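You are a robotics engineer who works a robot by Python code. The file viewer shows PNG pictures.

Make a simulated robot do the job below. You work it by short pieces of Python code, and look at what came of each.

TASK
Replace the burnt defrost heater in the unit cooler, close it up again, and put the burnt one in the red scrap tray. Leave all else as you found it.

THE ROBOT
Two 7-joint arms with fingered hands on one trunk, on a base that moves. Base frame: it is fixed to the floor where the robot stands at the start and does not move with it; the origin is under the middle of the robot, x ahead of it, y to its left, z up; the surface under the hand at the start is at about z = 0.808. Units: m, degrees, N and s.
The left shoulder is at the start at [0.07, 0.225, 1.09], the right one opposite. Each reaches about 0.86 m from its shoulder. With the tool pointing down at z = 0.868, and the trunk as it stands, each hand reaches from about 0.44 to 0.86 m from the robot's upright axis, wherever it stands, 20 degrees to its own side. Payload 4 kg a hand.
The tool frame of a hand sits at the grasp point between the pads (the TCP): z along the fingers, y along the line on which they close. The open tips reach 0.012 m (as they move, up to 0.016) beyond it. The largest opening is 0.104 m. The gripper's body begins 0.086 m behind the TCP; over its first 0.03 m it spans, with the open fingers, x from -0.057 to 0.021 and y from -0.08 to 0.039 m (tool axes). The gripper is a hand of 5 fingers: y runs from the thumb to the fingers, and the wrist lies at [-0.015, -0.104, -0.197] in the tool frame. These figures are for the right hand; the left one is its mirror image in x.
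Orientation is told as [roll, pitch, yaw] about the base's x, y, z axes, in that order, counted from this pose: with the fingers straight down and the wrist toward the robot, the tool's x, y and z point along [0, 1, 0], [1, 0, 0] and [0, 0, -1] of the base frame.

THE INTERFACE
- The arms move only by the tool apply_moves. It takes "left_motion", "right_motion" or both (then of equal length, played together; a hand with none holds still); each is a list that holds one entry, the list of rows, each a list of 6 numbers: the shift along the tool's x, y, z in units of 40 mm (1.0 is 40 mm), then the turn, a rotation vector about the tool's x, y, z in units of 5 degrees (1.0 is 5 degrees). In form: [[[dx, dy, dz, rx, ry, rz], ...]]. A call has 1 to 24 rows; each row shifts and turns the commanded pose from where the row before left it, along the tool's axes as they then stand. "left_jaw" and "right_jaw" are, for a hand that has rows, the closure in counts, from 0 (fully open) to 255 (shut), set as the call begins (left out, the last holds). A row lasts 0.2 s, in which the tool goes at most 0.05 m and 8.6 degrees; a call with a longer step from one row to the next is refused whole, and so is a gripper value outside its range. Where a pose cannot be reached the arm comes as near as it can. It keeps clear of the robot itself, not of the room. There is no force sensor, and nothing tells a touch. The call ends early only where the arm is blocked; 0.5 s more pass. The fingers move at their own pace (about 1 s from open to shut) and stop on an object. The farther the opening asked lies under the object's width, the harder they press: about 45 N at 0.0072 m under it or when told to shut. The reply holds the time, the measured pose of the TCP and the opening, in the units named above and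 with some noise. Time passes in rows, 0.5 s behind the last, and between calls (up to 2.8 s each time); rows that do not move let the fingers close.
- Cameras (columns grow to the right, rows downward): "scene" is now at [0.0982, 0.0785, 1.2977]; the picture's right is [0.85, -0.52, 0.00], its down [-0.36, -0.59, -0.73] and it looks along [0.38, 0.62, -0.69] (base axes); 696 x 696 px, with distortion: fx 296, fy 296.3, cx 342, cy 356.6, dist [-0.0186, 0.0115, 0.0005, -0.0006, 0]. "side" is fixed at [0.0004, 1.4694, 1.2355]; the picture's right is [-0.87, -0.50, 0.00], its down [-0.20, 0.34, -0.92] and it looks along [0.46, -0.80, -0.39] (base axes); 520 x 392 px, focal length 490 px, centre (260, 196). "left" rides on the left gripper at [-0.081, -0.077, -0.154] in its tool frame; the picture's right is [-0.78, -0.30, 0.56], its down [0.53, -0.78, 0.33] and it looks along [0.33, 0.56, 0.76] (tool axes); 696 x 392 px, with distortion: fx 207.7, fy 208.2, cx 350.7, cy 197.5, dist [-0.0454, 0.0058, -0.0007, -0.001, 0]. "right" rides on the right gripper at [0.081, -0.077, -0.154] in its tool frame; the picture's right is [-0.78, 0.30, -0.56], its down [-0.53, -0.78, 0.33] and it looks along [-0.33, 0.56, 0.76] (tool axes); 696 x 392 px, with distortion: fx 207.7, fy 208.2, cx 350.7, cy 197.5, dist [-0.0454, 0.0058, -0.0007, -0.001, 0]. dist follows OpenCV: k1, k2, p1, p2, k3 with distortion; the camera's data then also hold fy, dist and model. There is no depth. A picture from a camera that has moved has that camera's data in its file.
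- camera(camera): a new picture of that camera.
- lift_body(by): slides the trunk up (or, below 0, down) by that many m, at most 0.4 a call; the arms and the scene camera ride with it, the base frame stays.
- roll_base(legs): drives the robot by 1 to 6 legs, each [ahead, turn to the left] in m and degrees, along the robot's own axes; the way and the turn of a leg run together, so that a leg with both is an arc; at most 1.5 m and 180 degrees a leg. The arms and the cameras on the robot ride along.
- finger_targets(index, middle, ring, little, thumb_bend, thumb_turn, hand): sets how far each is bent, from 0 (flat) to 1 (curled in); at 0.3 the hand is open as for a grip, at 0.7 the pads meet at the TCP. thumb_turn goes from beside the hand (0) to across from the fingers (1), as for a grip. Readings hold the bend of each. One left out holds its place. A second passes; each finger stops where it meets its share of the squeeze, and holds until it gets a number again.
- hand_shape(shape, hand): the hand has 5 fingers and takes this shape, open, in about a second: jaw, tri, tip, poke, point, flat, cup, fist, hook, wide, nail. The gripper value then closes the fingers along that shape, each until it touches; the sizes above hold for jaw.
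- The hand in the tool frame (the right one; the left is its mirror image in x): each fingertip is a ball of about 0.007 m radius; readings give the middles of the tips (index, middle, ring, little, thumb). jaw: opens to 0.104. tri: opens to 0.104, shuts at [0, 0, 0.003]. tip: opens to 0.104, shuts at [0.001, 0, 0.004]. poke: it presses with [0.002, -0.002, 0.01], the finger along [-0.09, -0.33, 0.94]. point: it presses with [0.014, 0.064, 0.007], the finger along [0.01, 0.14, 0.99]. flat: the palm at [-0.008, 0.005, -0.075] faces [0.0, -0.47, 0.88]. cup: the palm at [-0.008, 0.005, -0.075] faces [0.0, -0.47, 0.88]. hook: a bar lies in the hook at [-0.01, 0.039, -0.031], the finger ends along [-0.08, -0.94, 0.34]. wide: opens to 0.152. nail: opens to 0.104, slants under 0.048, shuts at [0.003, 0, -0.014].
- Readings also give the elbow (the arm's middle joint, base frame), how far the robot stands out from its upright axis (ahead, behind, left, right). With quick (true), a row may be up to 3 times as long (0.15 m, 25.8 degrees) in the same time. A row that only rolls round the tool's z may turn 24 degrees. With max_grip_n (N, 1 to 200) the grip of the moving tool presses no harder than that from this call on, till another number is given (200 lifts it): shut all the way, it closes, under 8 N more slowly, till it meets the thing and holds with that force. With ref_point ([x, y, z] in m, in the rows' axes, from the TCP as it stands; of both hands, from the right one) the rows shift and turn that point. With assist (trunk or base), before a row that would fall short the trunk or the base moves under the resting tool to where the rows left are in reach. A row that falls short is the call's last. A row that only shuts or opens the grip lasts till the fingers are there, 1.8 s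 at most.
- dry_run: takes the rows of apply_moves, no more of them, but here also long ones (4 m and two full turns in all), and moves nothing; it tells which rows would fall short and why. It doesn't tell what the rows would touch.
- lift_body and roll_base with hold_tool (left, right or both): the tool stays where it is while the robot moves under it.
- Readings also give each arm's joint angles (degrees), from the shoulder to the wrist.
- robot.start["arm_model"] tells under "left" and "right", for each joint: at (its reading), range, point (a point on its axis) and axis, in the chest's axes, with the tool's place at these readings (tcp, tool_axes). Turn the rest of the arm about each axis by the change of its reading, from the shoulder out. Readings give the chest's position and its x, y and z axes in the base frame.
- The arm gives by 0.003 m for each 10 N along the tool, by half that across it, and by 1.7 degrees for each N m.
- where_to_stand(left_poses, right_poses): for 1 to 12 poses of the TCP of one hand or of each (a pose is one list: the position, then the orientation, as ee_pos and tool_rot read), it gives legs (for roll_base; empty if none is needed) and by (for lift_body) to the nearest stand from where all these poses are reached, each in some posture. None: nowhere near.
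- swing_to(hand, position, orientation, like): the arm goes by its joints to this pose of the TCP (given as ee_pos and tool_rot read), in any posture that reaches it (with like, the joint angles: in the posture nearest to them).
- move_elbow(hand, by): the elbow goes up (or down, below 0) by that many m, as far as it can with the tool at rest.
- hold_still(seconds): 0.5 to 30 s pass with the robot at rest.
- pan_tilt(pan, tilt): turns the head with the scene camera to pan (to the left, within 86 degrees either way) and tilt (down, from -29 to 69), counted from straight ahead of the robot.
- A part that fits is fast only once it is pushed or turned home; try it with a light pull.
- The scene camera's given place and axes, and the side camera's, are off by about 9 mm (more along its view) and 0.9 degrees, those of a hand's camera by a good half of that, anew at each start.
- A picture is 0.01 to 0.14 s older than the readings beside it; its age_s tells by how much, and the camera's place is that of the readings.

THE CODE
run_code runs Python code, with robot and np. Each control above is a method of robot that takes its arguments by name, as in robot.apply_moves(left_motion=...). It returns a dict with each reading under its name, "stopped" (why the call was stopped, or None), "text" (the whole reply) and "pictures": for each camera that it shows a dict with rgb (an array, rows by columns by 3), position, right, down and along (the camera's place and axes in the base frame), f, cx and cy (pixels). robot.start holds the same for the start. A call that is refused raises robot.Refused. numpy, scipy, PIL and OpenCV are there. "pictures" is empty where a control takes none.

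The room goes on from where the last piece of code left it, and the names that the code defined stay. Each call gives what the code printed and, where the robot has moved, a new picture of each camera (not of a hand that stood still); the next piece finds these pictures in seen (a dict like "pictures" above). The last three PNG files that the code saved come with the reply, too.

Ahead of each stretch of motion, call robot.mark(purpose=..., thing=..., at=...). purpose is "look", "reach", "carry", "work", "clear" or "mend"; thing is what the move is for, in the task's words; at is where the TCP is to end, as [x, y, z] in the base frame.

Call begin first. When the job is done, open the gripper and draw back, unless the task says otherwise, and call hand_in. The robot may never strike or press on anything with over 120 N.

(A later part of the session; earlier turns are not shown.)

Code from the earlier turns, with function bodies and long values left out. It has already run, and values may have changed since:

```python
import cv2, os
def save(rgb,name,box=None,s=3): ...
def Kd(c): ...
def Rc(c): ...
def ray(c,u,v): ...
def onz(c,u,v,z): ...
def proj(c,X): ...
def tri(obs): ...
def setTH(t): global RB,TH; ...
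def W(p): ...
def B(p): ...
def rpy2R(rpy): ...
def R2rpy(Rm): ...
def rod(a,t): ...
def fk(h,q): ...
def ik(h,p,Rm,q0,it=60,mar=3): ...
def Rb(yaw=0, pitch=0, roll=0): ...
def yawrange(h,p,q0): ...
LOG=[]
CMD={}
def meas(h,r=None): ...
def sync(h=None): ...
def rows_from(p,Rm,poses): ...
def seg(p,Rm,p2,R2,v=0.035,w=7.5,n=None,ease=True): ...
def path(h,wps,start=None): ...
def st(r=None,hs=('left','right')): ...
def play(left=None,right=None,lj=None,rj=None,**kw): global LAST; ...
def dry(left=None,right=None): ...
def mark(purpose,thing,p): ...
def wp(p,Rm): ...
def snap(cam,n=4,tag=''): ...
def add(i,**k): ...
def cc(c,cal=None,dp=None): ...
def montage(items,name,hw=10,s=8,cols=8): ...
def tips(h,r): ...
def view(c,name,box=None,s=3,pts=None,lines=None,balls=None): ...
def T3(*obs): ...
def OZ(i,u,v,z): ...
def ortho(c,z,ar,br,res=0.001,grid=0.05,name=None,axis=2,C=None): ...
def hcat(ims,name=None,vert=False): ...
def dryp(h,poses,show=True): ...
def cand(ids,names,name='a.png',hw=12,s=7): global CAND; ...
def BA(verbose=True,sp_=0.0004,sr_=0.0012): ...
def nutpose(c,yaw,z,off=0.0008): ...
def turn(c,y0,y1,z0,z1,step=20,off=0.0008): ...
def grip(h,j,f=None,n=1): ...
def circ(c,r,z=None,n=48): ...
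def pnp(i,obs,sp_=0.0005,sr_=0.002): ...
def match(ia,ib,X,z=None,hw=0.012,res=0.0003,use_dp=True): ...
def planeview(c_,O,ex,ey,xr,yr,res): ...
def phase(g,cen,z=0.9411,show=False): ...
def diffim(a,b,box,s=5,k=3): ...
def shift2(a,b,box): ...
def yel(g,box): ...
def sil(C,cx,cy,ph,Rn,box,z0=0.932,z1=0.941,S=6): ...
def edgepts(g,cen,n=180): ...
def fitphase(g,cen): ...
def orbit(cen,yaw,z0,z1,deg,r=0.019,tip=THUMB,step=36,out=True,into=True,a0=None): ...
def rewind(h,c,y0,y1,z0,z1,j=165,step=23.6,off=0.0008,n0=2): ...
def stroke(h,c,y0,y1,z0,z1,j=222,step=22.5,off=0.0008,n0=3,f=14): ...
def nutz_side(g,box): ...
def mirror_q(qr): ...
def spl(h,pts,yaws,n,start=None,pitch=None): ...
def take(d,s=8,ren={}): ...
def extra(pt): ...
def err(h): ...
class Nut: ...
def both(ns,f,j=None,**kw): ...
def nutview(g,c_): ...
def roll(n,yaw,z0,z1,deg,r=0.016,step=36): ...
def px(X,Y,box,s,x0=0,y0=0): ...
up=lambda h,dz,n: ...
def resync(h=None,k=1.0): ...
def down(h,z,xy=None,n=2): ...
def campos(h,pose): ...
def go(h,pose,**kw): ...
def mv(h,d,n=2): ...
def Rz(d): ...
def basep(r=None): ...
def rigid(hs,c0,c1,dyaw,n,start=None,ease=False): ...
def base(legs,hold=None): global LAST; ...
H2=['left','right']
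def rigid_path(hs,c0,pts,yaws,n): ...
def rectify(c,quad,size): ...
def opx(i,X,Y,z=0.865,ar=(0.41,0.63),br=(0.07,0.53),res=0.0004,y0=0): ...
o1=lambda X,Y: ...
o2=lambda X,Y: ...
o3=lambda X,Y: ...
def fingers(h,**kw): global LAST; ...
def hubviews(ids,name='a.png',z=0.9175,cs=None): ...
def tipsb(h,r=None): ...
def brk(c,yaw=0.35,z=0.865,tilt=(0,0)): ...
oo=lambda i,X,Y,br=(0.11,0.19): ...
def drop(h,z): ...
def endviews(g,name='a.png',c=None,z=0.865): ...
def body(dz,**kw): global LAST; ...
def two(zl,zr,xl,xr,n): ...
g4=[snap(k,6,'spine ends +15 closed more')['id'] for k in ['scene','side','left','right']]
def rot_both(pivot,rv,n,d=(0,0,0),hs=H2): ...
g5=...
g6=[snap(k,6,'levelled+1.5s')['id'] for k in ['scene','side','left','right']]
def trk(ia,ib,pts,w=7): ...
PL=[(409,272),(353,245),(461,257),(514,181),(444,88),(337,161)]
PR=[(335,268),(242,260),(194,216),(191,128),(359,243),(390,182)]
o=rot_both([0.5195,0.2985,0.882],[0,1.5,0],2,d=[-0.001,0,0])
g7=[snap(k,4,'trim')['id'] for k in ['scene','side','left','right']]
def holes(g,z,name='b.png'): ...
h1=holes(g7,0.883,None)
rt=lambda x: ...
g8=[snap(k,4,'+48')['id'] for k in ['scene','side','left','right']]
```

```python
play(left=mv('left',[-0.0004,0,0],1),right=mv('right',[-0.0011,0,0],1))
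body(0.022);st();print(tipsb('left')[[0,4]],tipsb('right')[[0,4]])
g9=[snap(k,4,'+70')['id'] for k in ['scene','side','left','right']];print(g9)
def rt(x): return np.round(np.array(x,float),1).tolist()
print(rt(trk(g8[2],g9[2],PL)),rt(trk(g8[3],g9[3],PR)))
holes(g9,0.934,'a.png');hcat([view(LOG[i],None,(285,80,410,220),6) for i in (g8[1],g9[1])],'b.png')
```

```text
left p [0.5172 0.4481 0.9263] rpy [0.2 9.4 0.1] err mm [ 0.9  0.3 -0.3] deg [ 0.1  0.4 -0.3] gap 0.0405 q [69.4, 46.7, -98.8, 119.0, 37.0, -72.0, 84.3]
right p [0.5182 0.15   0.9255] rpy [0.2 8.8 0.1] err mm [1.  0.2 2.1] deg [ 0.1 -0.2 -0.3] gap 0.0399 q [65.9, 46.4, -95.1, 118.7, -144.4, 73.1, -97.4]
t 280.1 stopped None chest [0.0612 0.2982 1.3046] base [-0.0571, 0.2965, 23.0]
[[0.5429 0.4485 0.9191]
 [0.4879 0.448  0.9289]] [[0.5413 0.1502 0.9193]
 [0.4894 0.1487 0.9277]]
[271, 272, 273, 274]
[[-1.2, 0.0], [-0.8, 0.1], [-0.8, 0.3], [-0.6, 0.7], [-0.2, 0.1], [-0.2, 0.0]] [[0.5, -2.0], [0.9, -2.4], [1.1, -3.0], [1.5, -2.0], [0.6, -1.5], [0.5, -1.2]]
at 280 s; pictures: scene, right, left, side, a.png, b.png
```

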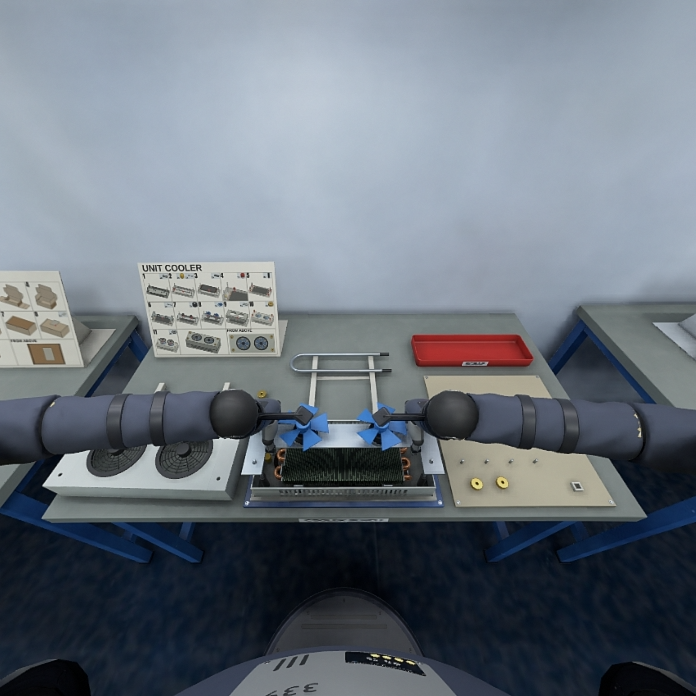

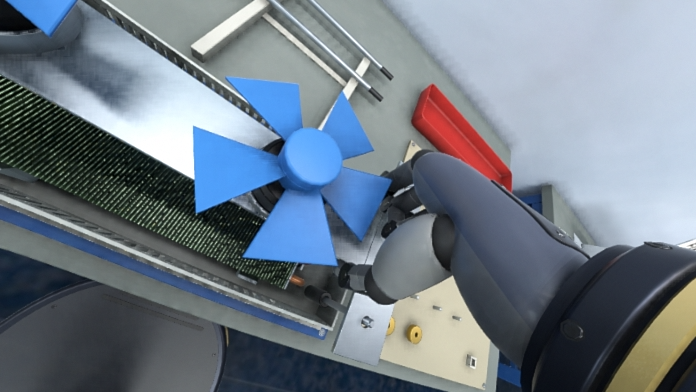

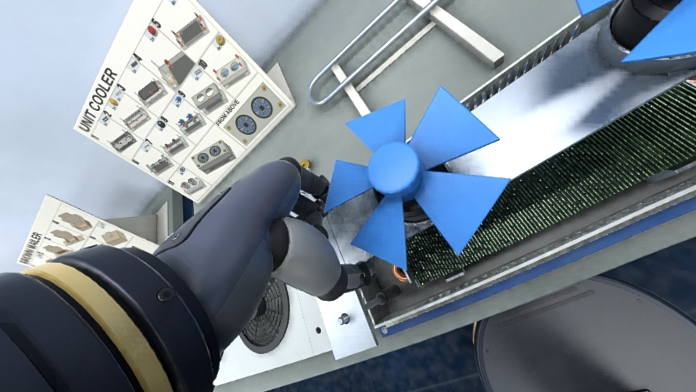

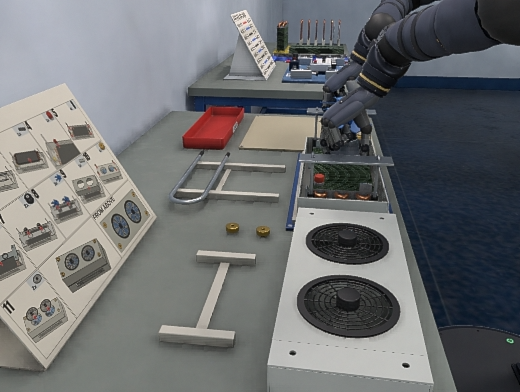

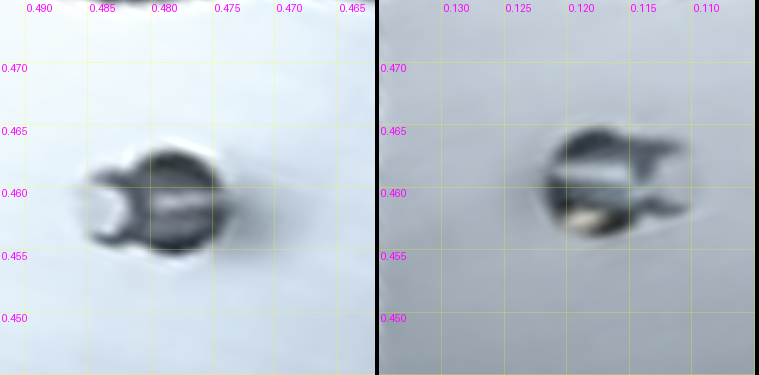

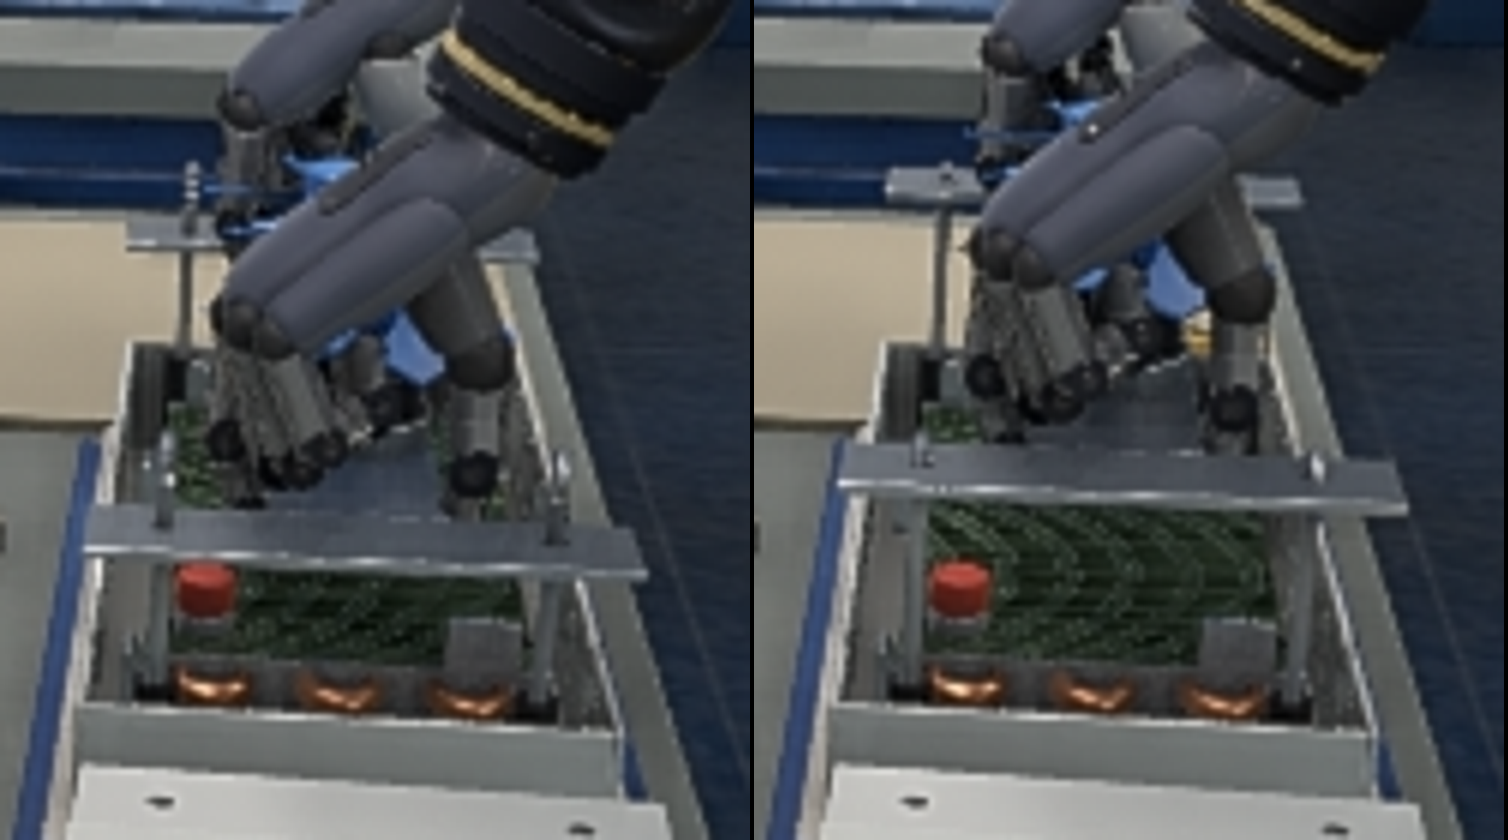

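```python
body(0.027);st();print(tipsb('left')[[0,4]],tipsb('right')[[0,4]])
g10=[snap(k,4,'bracket clear')['id'] for k in ['scene','side','left','right']];print(g10)
print(rt(trk(g9[2],g10[2],PL)),rt(trk(g9[3],g10[3],PR)))
BRK_CLEAR={h:meas(h) for h in H2}
endviews(g10,'a.png',z=0.962,c=(0.5195,0.2985));hcat([view(LOG[i],None,(285,60,410,220),6) for i in (g9[1],g10[1])],'b.png')
ortho(LOG[231],0.816,(0.6,0.92),(0.05,0.6),0.0005,0.02,'c.png')
```

```text
left p [0.5176 0.4481 0.9527] rpy [0.2 9.4 0.1] err mm [ 1.4  0.3 -0.9] deg [ 0.1  0.4 -0.3] gap 0.0405 q [69.3, 46.8, -98.6, 119.0, 37.0, -72.1, 84.2]
right p [0.5167 0.1508 0.9508] rpy [0.2 8.8 0.1] err mm [-0.5  1.   0.4] deg [ 0.1 -0.2 -0.3] gap 0.0399 q [65.7, 46.4, -95.0, 118.6, -144.5, 73.1, -97.5]
t 281.1 stopped None chest [0.0624 0.298  1.3324] base [-0.0571, 0.2965, 23.0]
[[0.5434 0.4485 0.9455]
 [0.4883 0.448  0.9553]] [[0.5399 0.151  0.9446]
 [0.4879 0.1495 0.953 ]]
[275, 276, 277, 278]
[[0.3, -0.8], [0.0, -0.1], [-0.0, -0.0], [-0.1, -0.0], [0.1, 0.1], [-0.0, -0.1]] [[0.4, 0.4], [0.2, 0.3], [0.1, 0.6], [-0.0, 0.1], [0.2, 0.2], [0.3, 0.1]]
at 281 s; pictures: scene, right, left, side, a.png, b.png, c.png
```

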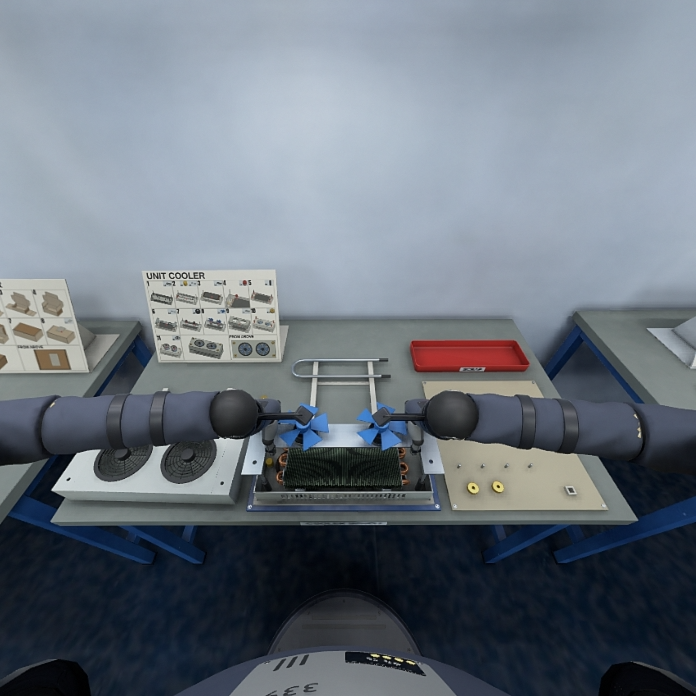

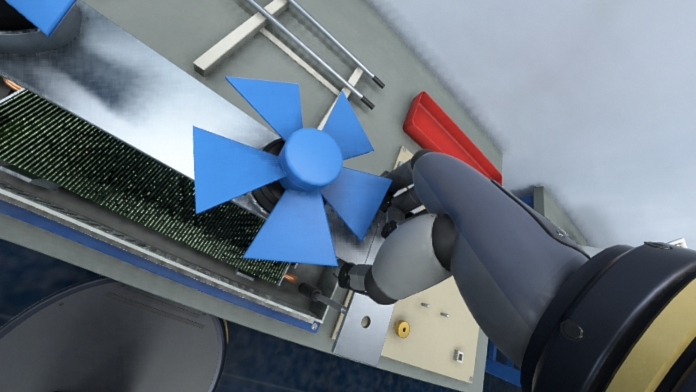

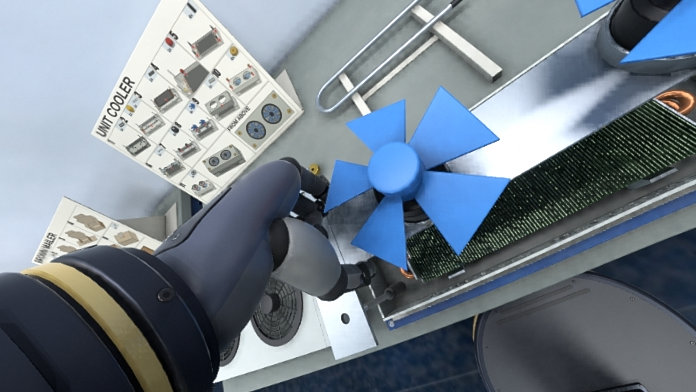

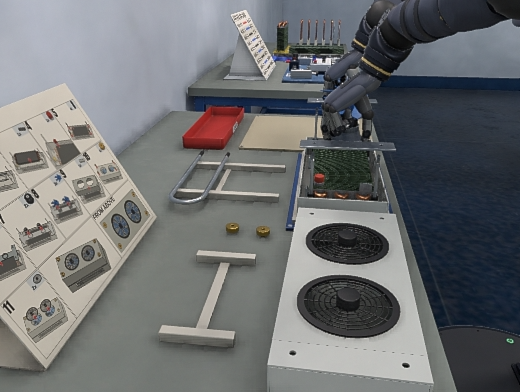

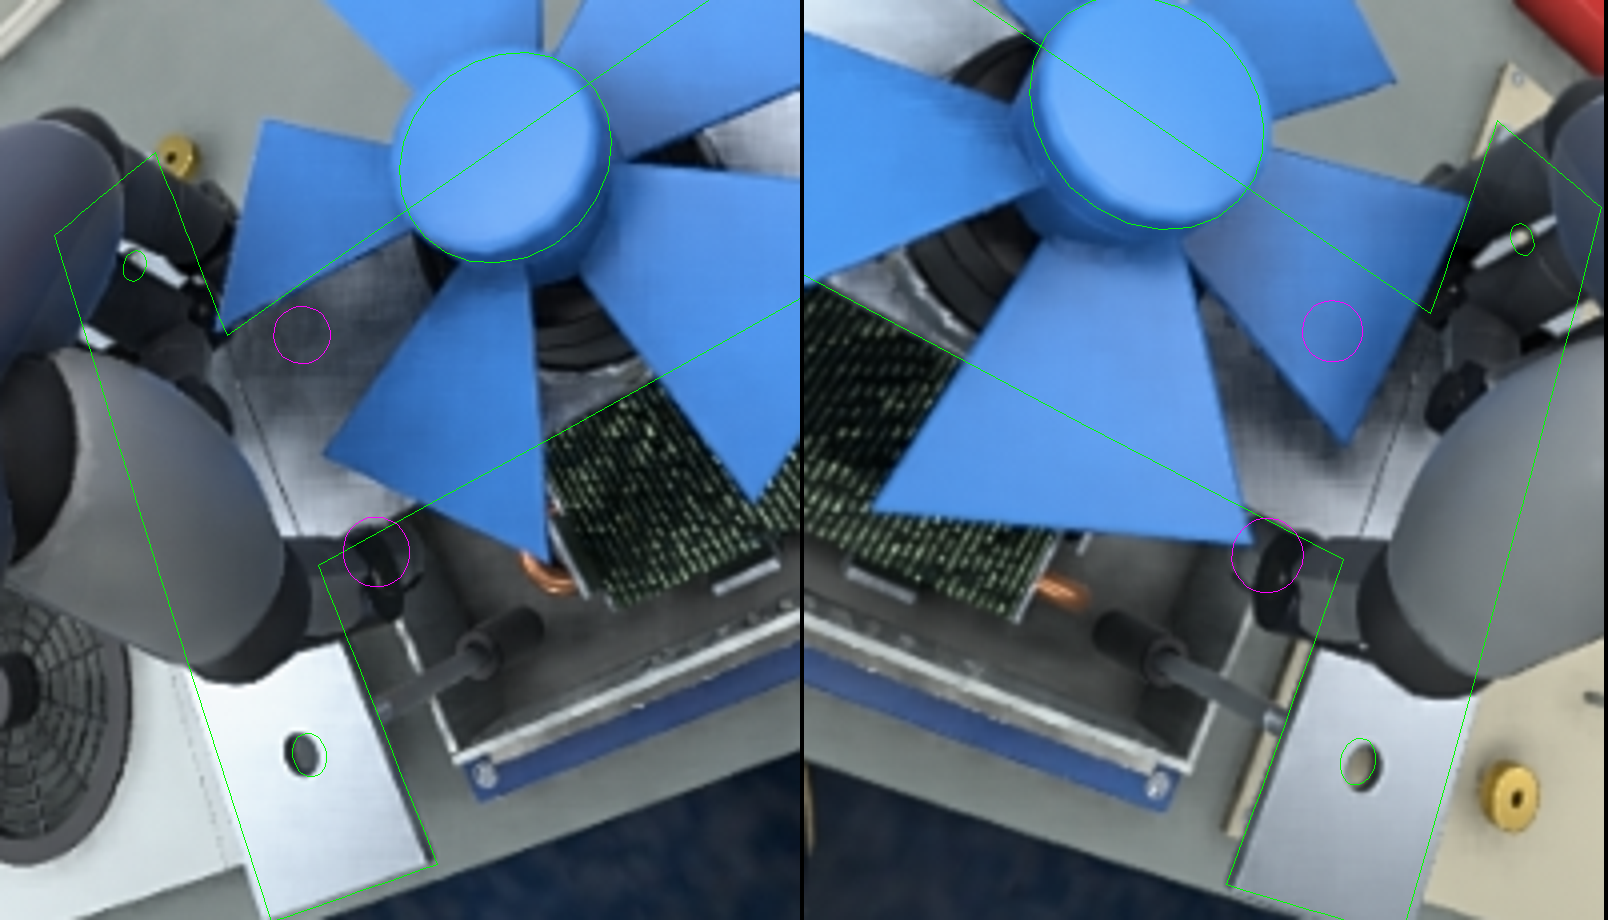

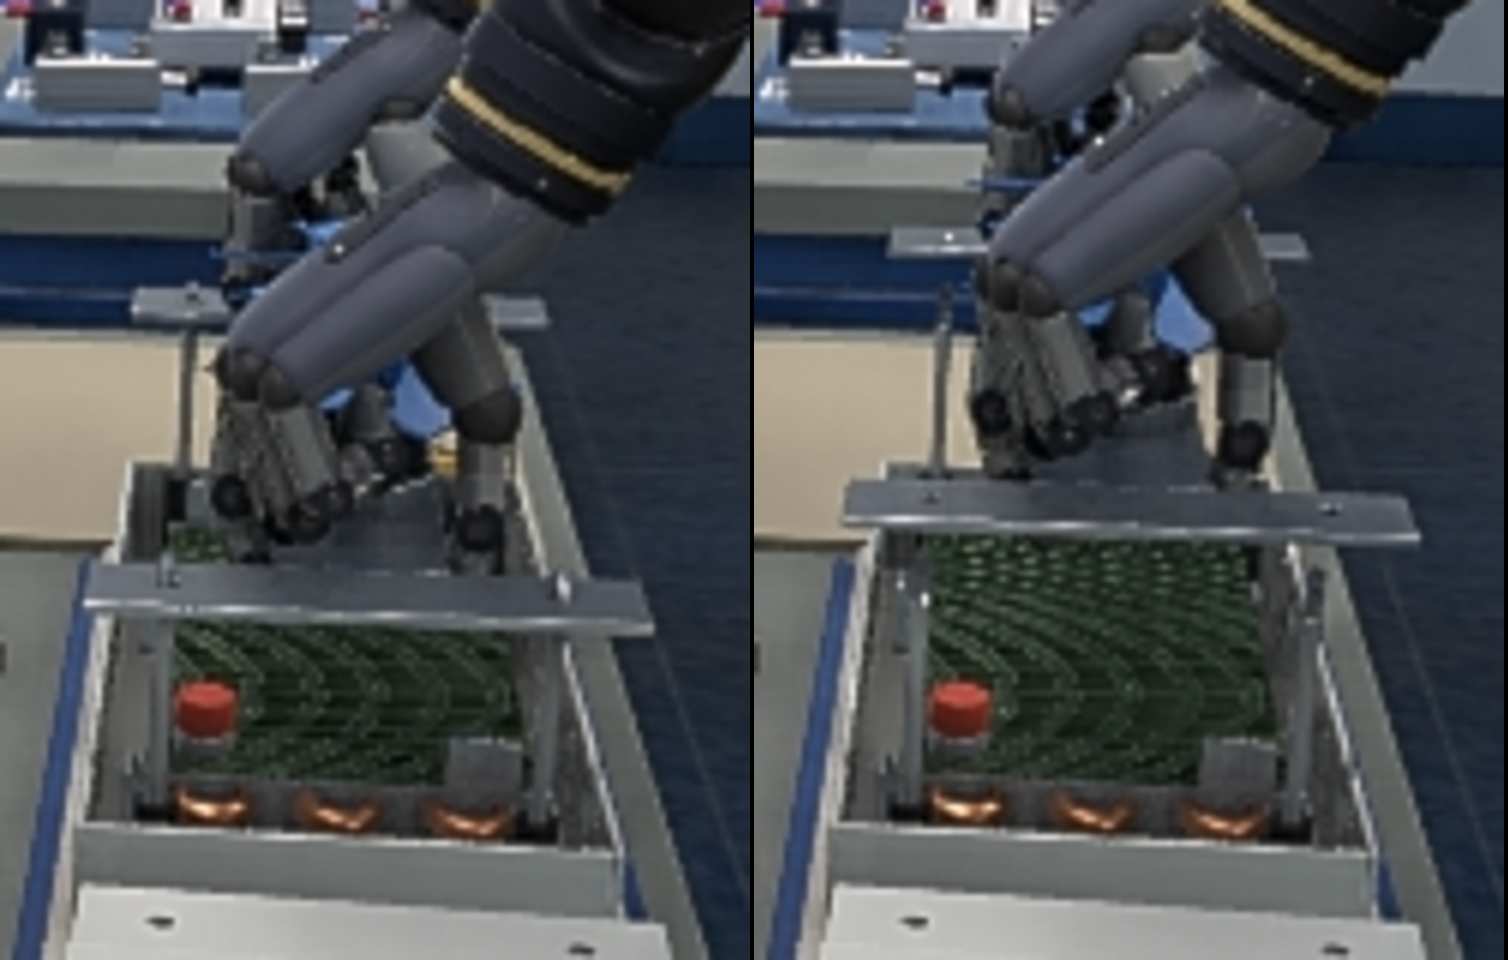

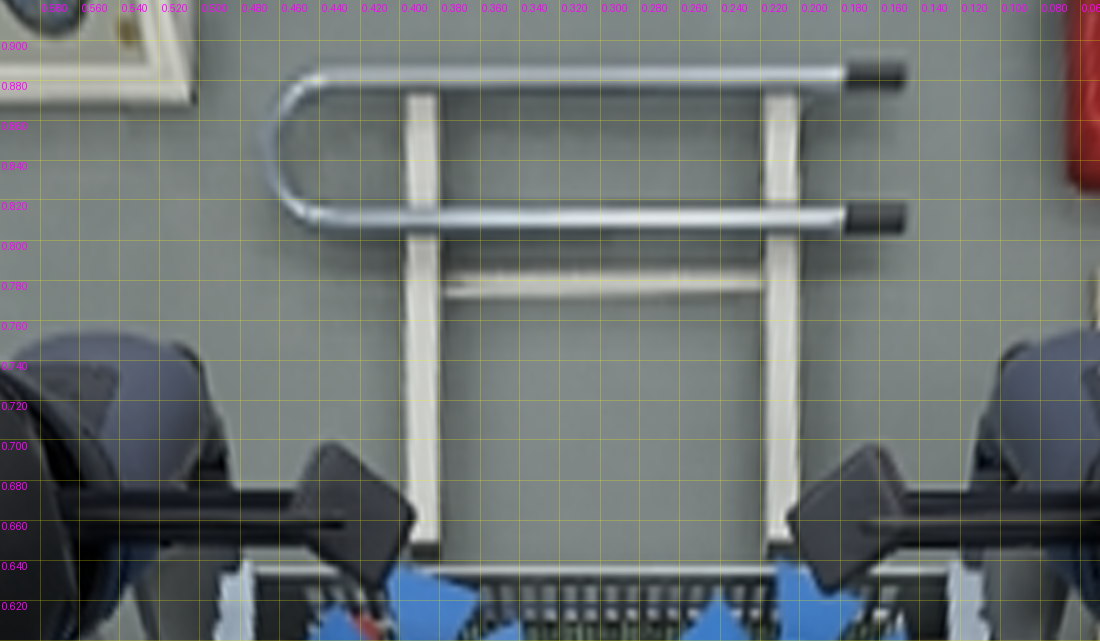

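```python
c0=(CMD['left'][0]+CMD['right'][0])/2
o=rigid_path(H2,c0,[c0+[0.09,0,0.001],c0+[0.175,0,-0.003],c0+[0.194,0,-0.025],c0+[0.195,0,-0.042]],[0,0,0,0],16)
r=dry(**o)
if 'every row' in r['text']:
    play(**o);st();print(tipsb('left')[[0,4]],tipsb('right')[[0,4]])
    g11=[snap(k,4,'bracket over rest')['id'] for k in ['scene','side','left','right']];print(g11)
    print(rt(trk(g10[2],g11[2],PL)),rt(trk(g10[3],g11[3],PR)))
    view(LOG[g11[1]],'b.png',(160,60,410,250),5,lines=brk((0.7145,0.2985),z=0.9205));view(LOG[g11[0]],'a.png',(230,350,470,520),5)
```

```text
every row is in reach
left fingertips at the last pose, as now bent (base frame): [[0.507, 0.698, 0.904], [0.486, 0.698, 0.97], [0.48, 0.713, 0.976], [0.475, 0.724, 0.982], [0.456, 0.676, 0.913]]
right fingertips at the last pose, as now bent (base frame): [[0.62, 0.424, 0.903], [0.609, 0.409, 0.967], [0.614, 0.394, 0.974], [0.617, 0.383, 0.98], [0.573, 0.403, 0.912]]
left p [0.7129 0.4474 0.9107] rpy [0.1 9.4 0.1] err mm [ 1.6 -0.4 -0.9] deg [ 0.   0.4 -0.3] gap 0.0401 q [69.6, 26.2, -94.2, 67.4, 53.5, -52.8, 55.8]
right p [0.712  0.1503 0.9085] rpy [0.2 8.8 0.1] err mm [-0.2  0.5  0.1] deg [ 0.1 -0.2 -0.3] gap 0.0402 q [68.0, 25.9, -91.8, 67.2, -128.4, 53.2, -124.9]
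t 285.5 stopped None chest [0.062  0.2976 1.3357] base [-0.0571, 0.2965, 23.0]
[[0.7378 0.4475 0.9031]
 [0.6851 0.4476 0.9128]] [[0.7351 0.1505 0.9023]
 [0.6832 0.1503 0.9106]]
[279, 280, 281, 282]
[[-0.5, 1.9], [-0.4, 0.8], [-0.3, 0.4], [-0.2, 1.4], [-0.2, 0.1], [-0.7, 0.2]] [[-0.7, 0.1], [0.4, -0.6], [-0.1, -0.6], [-0.4, -0.9], [-0.0, 0.5], [0.4, 0.1]]
at 286 s; pictures: scene, right, left, side, b.png, a.png
```

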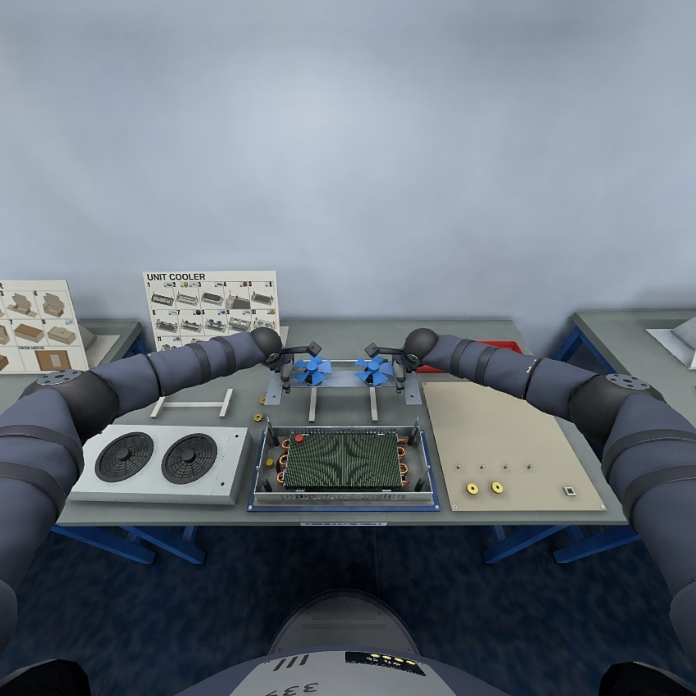

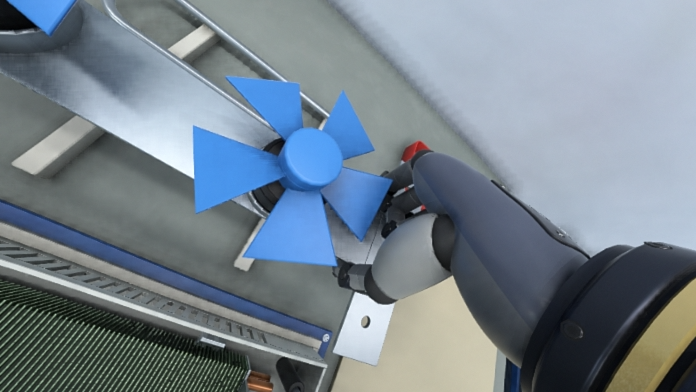

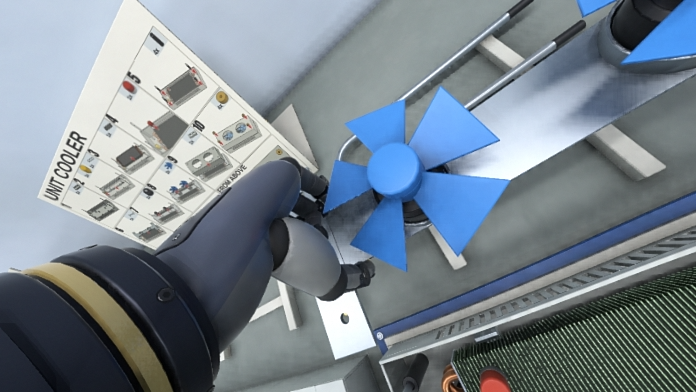

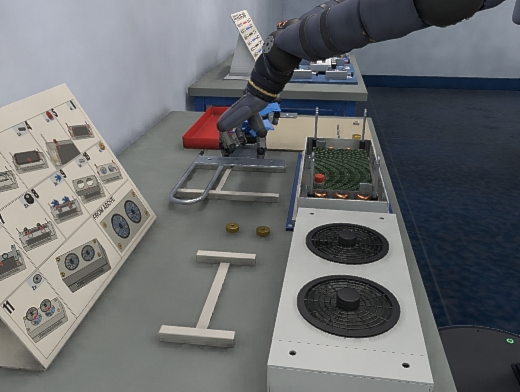

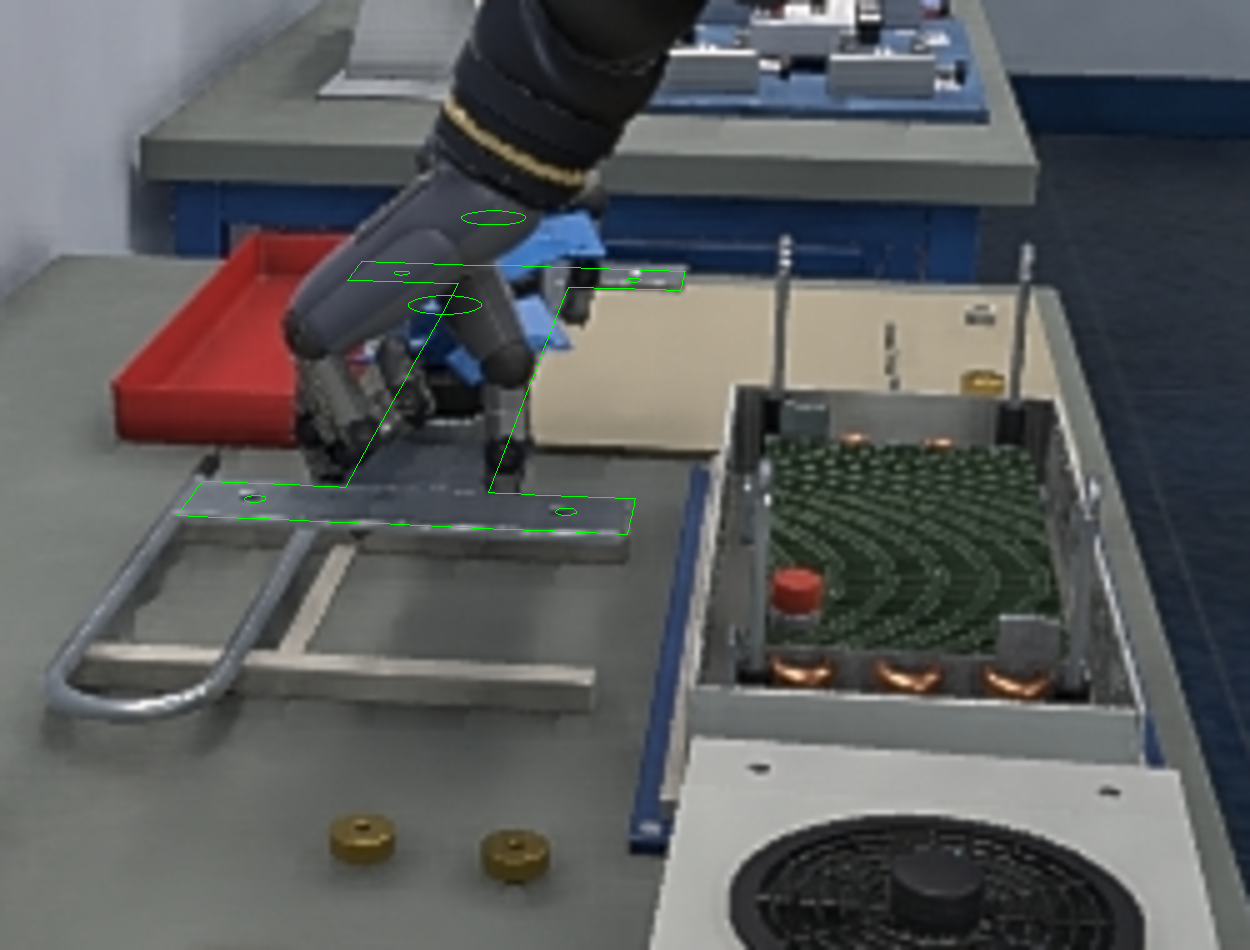

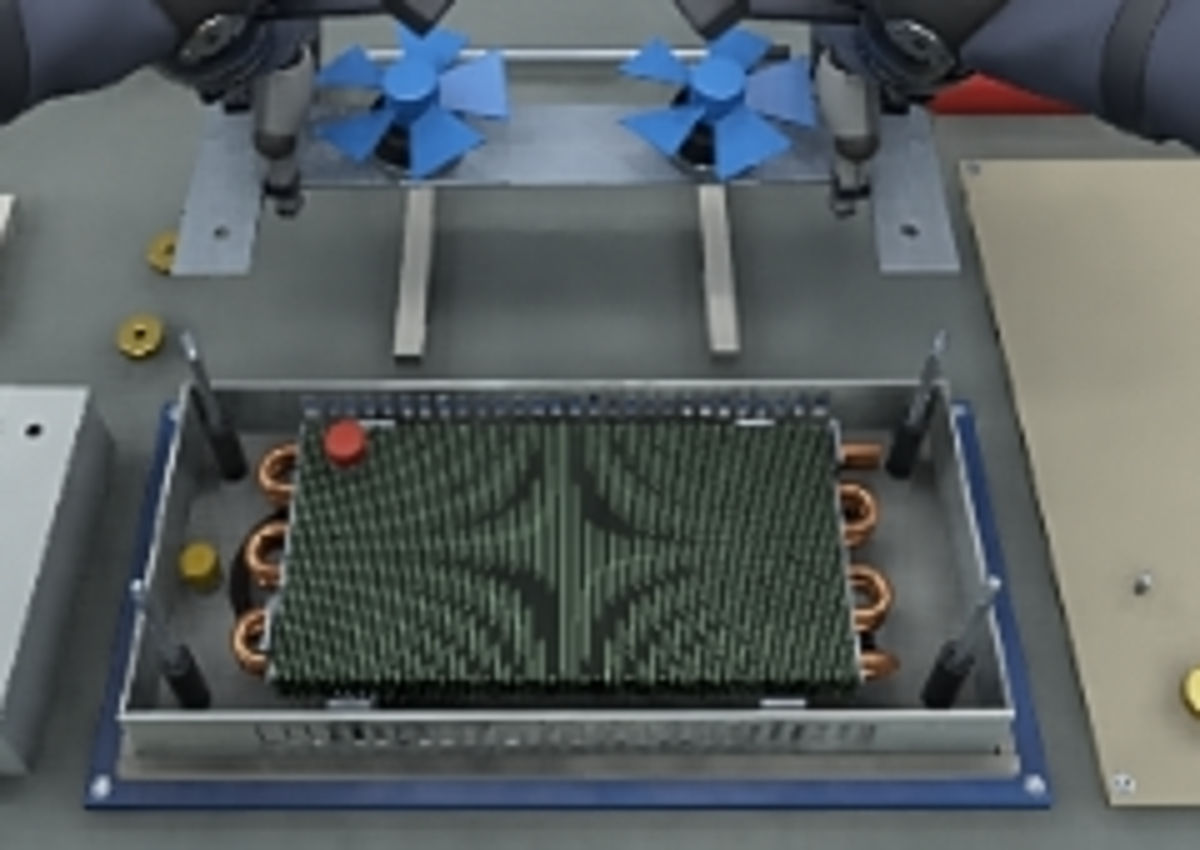

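```python
body(-0.094);st();print(tipsb('left')[[0,4]],tipsb('right')[[0,4]])
g12=[snap(k,4,'bracket just over rest')['id'] for k in ['scene','side','left','right']];print(g12)
print(rt(trk(g11[2],g12[2],PL)),rt(trk(g11[3],g12[3],PR)))
view(LOG[g12[1]],'b.png',(160,110,320,250),8,lines=brk((0.7145,0.2985),z=0.8265));hcat([view(LOG[g12[2]],None,s=1.6),view(LOG[g12[3]],None,s=1.6)],'c.png',vert=True)
```

```text
left p [0.7125 0.4469 0.8195] rpy [0.1 9.2 0.1] err mm [ 1.2 -0.9  1.9] deg [ 0.   0.2 -0.3] gap 0.0401 q [70.6, 26.3, -95.7, 67.8, 54.3, -52.4, 56.5]
right p [0.7118 0.15   0.816 ] rpy [0.2 8.7 0.1] err mm [-0.4  0.2  1.6] deg [ 0.1 -0.3 -0.3] gap 0.0399 q [68.1, 26.1, -91.8, 67.5, -128.3, 53.3, -124.8]
t 287.3 stopped None chest [0.0617 0.2982 1.2418] base [-0.0571, 0.2965, 23.0]
[[0.7374 0.447  0.812 ]
 [0.6847 0.4471 0.8215]] [[0.735  0.1501 0.8098]
 [0.683  0.1499 0.8181]]
[283, 284, 285, 286]
[[0.7, 0.3], [0.2, 0.1], [0.3, 0.6], [0.6, 0.2], [0.5, 0.2], [-0.2, -0.1]] [[-0.2, 0.8], [-1.0, 0.9], [-0.8, 1.1], [-0.8, 0.3], [-0.2, 0.3], [0.2, 0.2]]
at 287 s; pictures: scene, right, left, side, b.png, c.png
```

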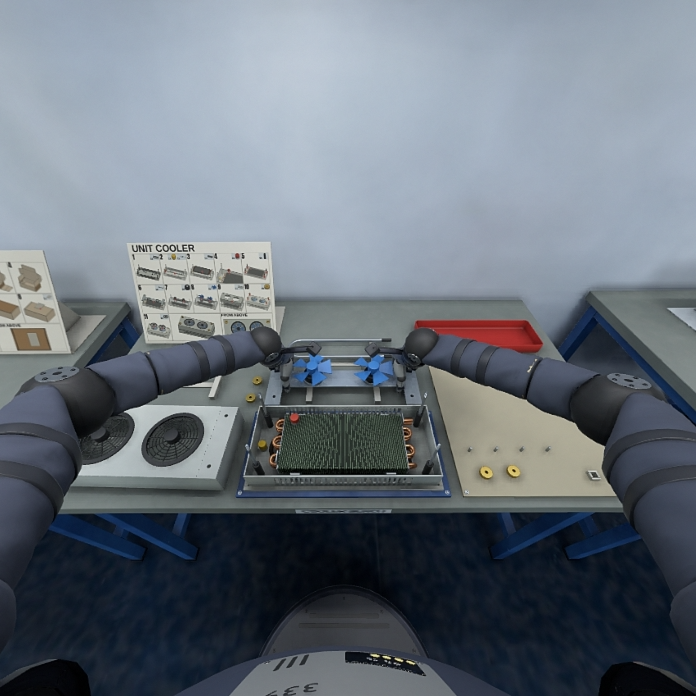

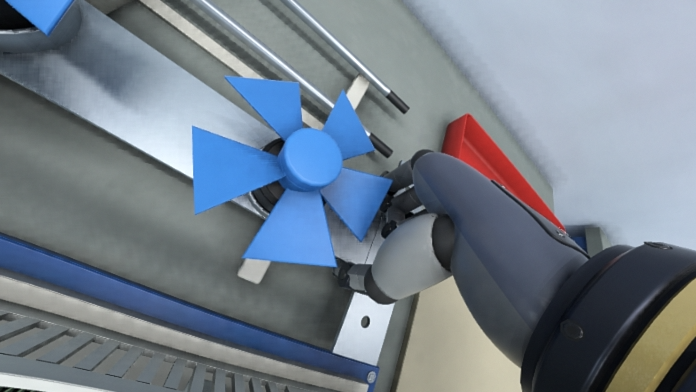

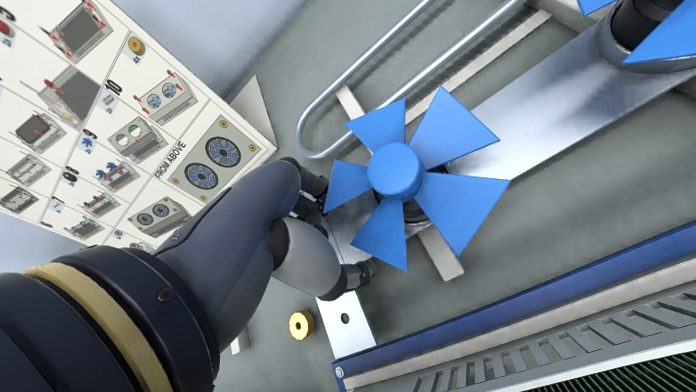

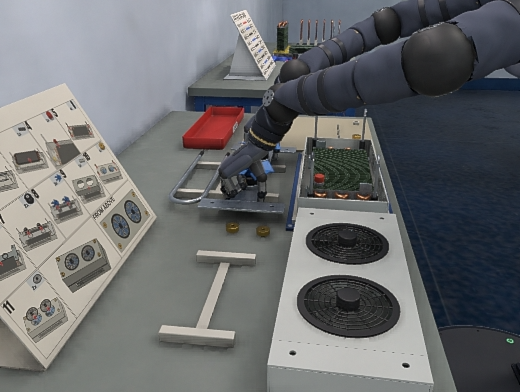

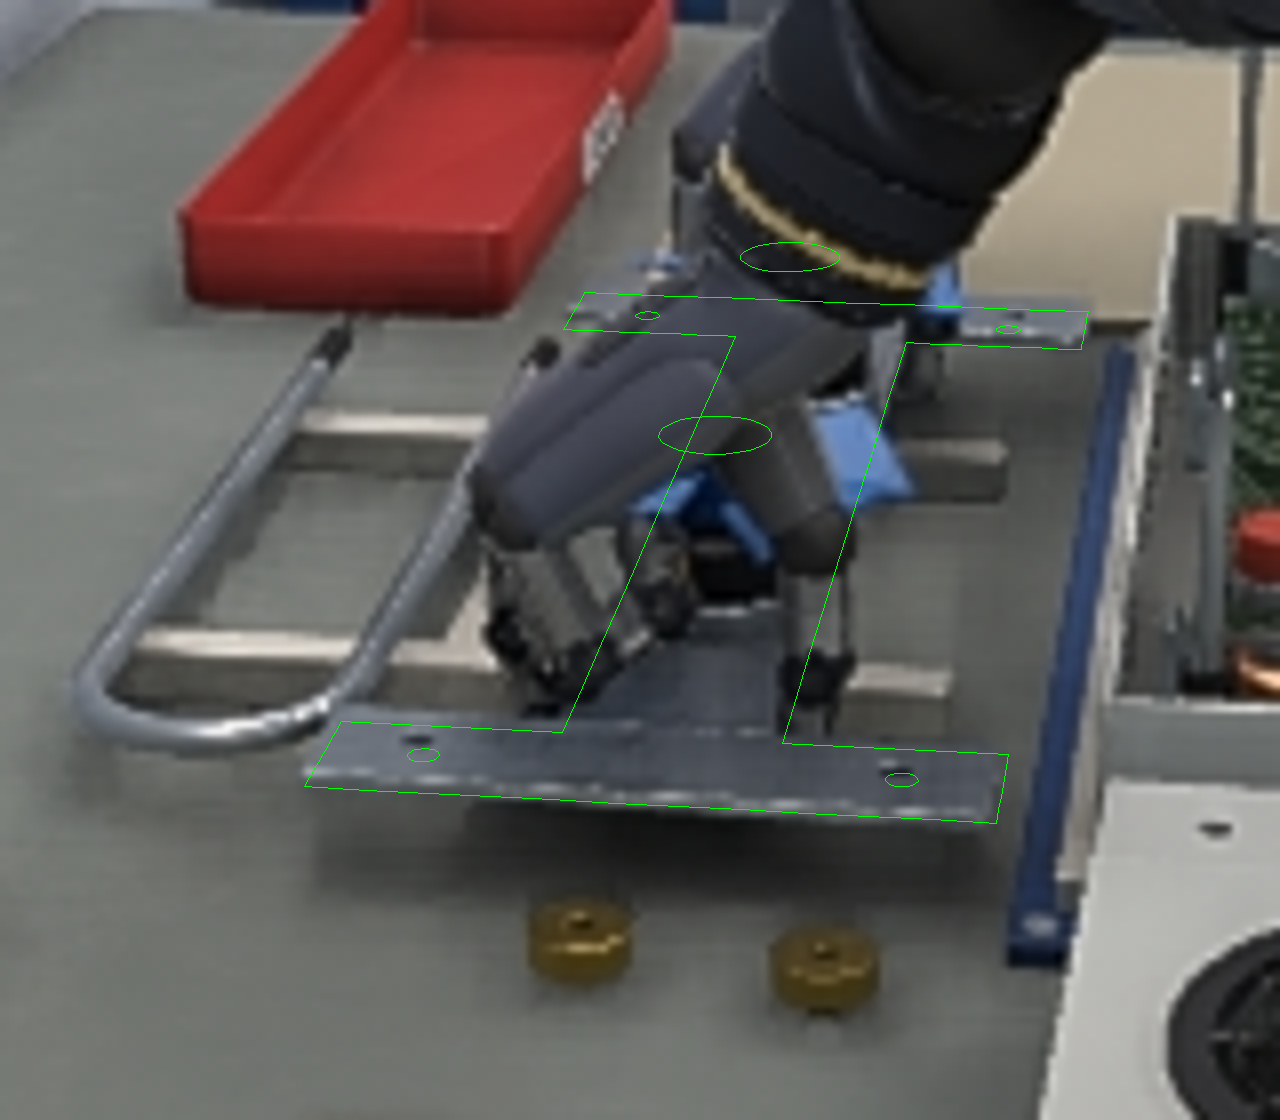

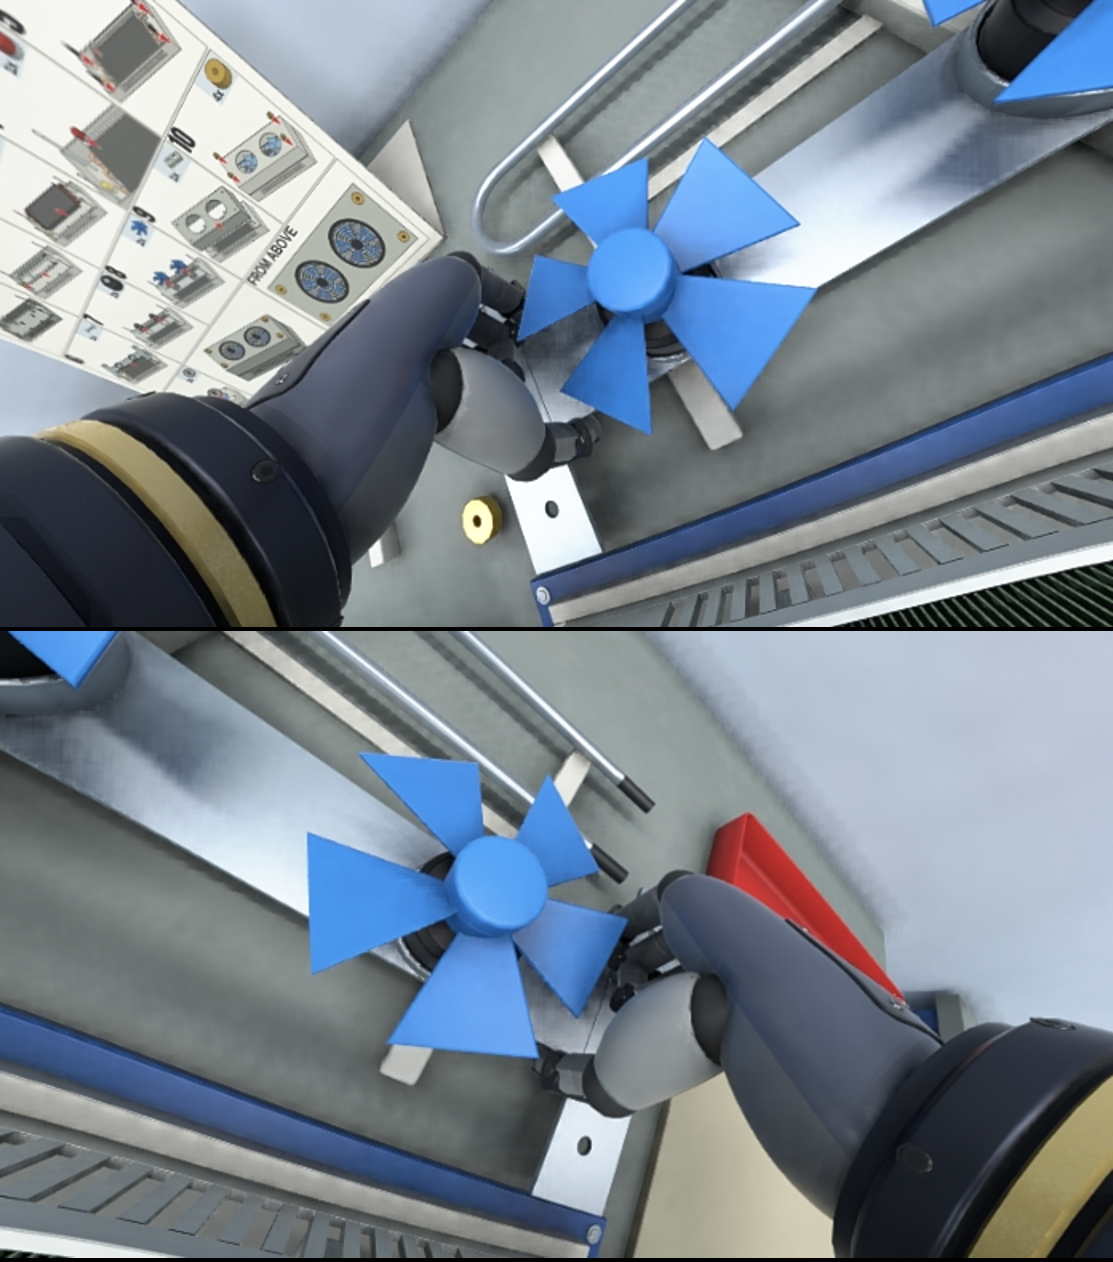

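```python
o=rot_both([0.7145,0.2985,0.828],[0,-4,0],3,d=[0,0,-0.0048])
o['left']=[(p+[0,0,-0.002*(i+1)/3],R_) for i,(p,R_) in enumerate(o['left'])]
play(**o)
play(left=[CMD['left']],right=[CMD['right']],lj=144,rj=144);st()
g13=[snap(k,4,'bracket eased')['id'] for k in ['scene','side','left','right']];print(g13)
mark('clear','motor bracket',[0.66,0.447,0.97])
play(left=[CMD['left']],right=[CMD['right']],lj=85,rj=85);st()
g14=[snap(k,4,'bracket on rest')['id'] for k in ['scene','side','left','right']];print(g14)
BRK_DOWN={h:meas(h) for h in H2}
hcat([view(LOG[g[1]],None,(160,140,320,250),6,lines=brk((0.7145,0.2985),z=0.819)) for g in (g13,g14)],'b.png',vert=True);endviews(g14,'a.png',c=(0.7145,0.2985),z=0.819)
```

```text
left p [0.712 0.447 0.814] rpy [0.1 4.9 0.2] err mm [-0.  -0.8  3.4] deg [ 0.1 -0.1 -0.2] gap 0.0445 q [69.2, 27.5, -96.1, 70.4, 47.1, -50.3, 62.1]
right p [0.7115 0.15   0.8134] rpy [0.2 4.7 0.3] err mm [-1.7  0.2  3.9] deg [ 0.2 -0.3 -0.1] gap 0.0448 q [67.0, 27.4, -92.4, 70.2, -134.7, 51.1, -119.8]
t 289.4 stopped None chest [0.0607 0.2987 1.2421] base [-0.0572, 0.2965, 23.0]
[287, 288, 289, 290]
left p [0.7131 0.4468 0.8158] rpy [0.1 4.8 0.1] err mm [ 1.2 -1.   5.2] deg [ 0.1 -0.2 -0.3] gap 0.0751 q [69.2, 27.5, -96.1, 70.5, 46.8, -50.2, 62.3]
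right p [0.7132 0.1512 0.8149] rpy [0.2 4.2 0.3] err mm [0.  1.4 5.4] deg [ 0.2 -0.8 -0.1] gap 0.0762 q [67.0, 27.4, -92.4, 70.4, -135.1, 50.9, -119.5]
t 290.5 stopped None chest [0.0606 0.2987 1.2421] base [-0.0571, 0.2965, 23.0]
[291, 292, 293, 294]
at 291 s; pictures: scene, right, left, side, b.png, a.png
```

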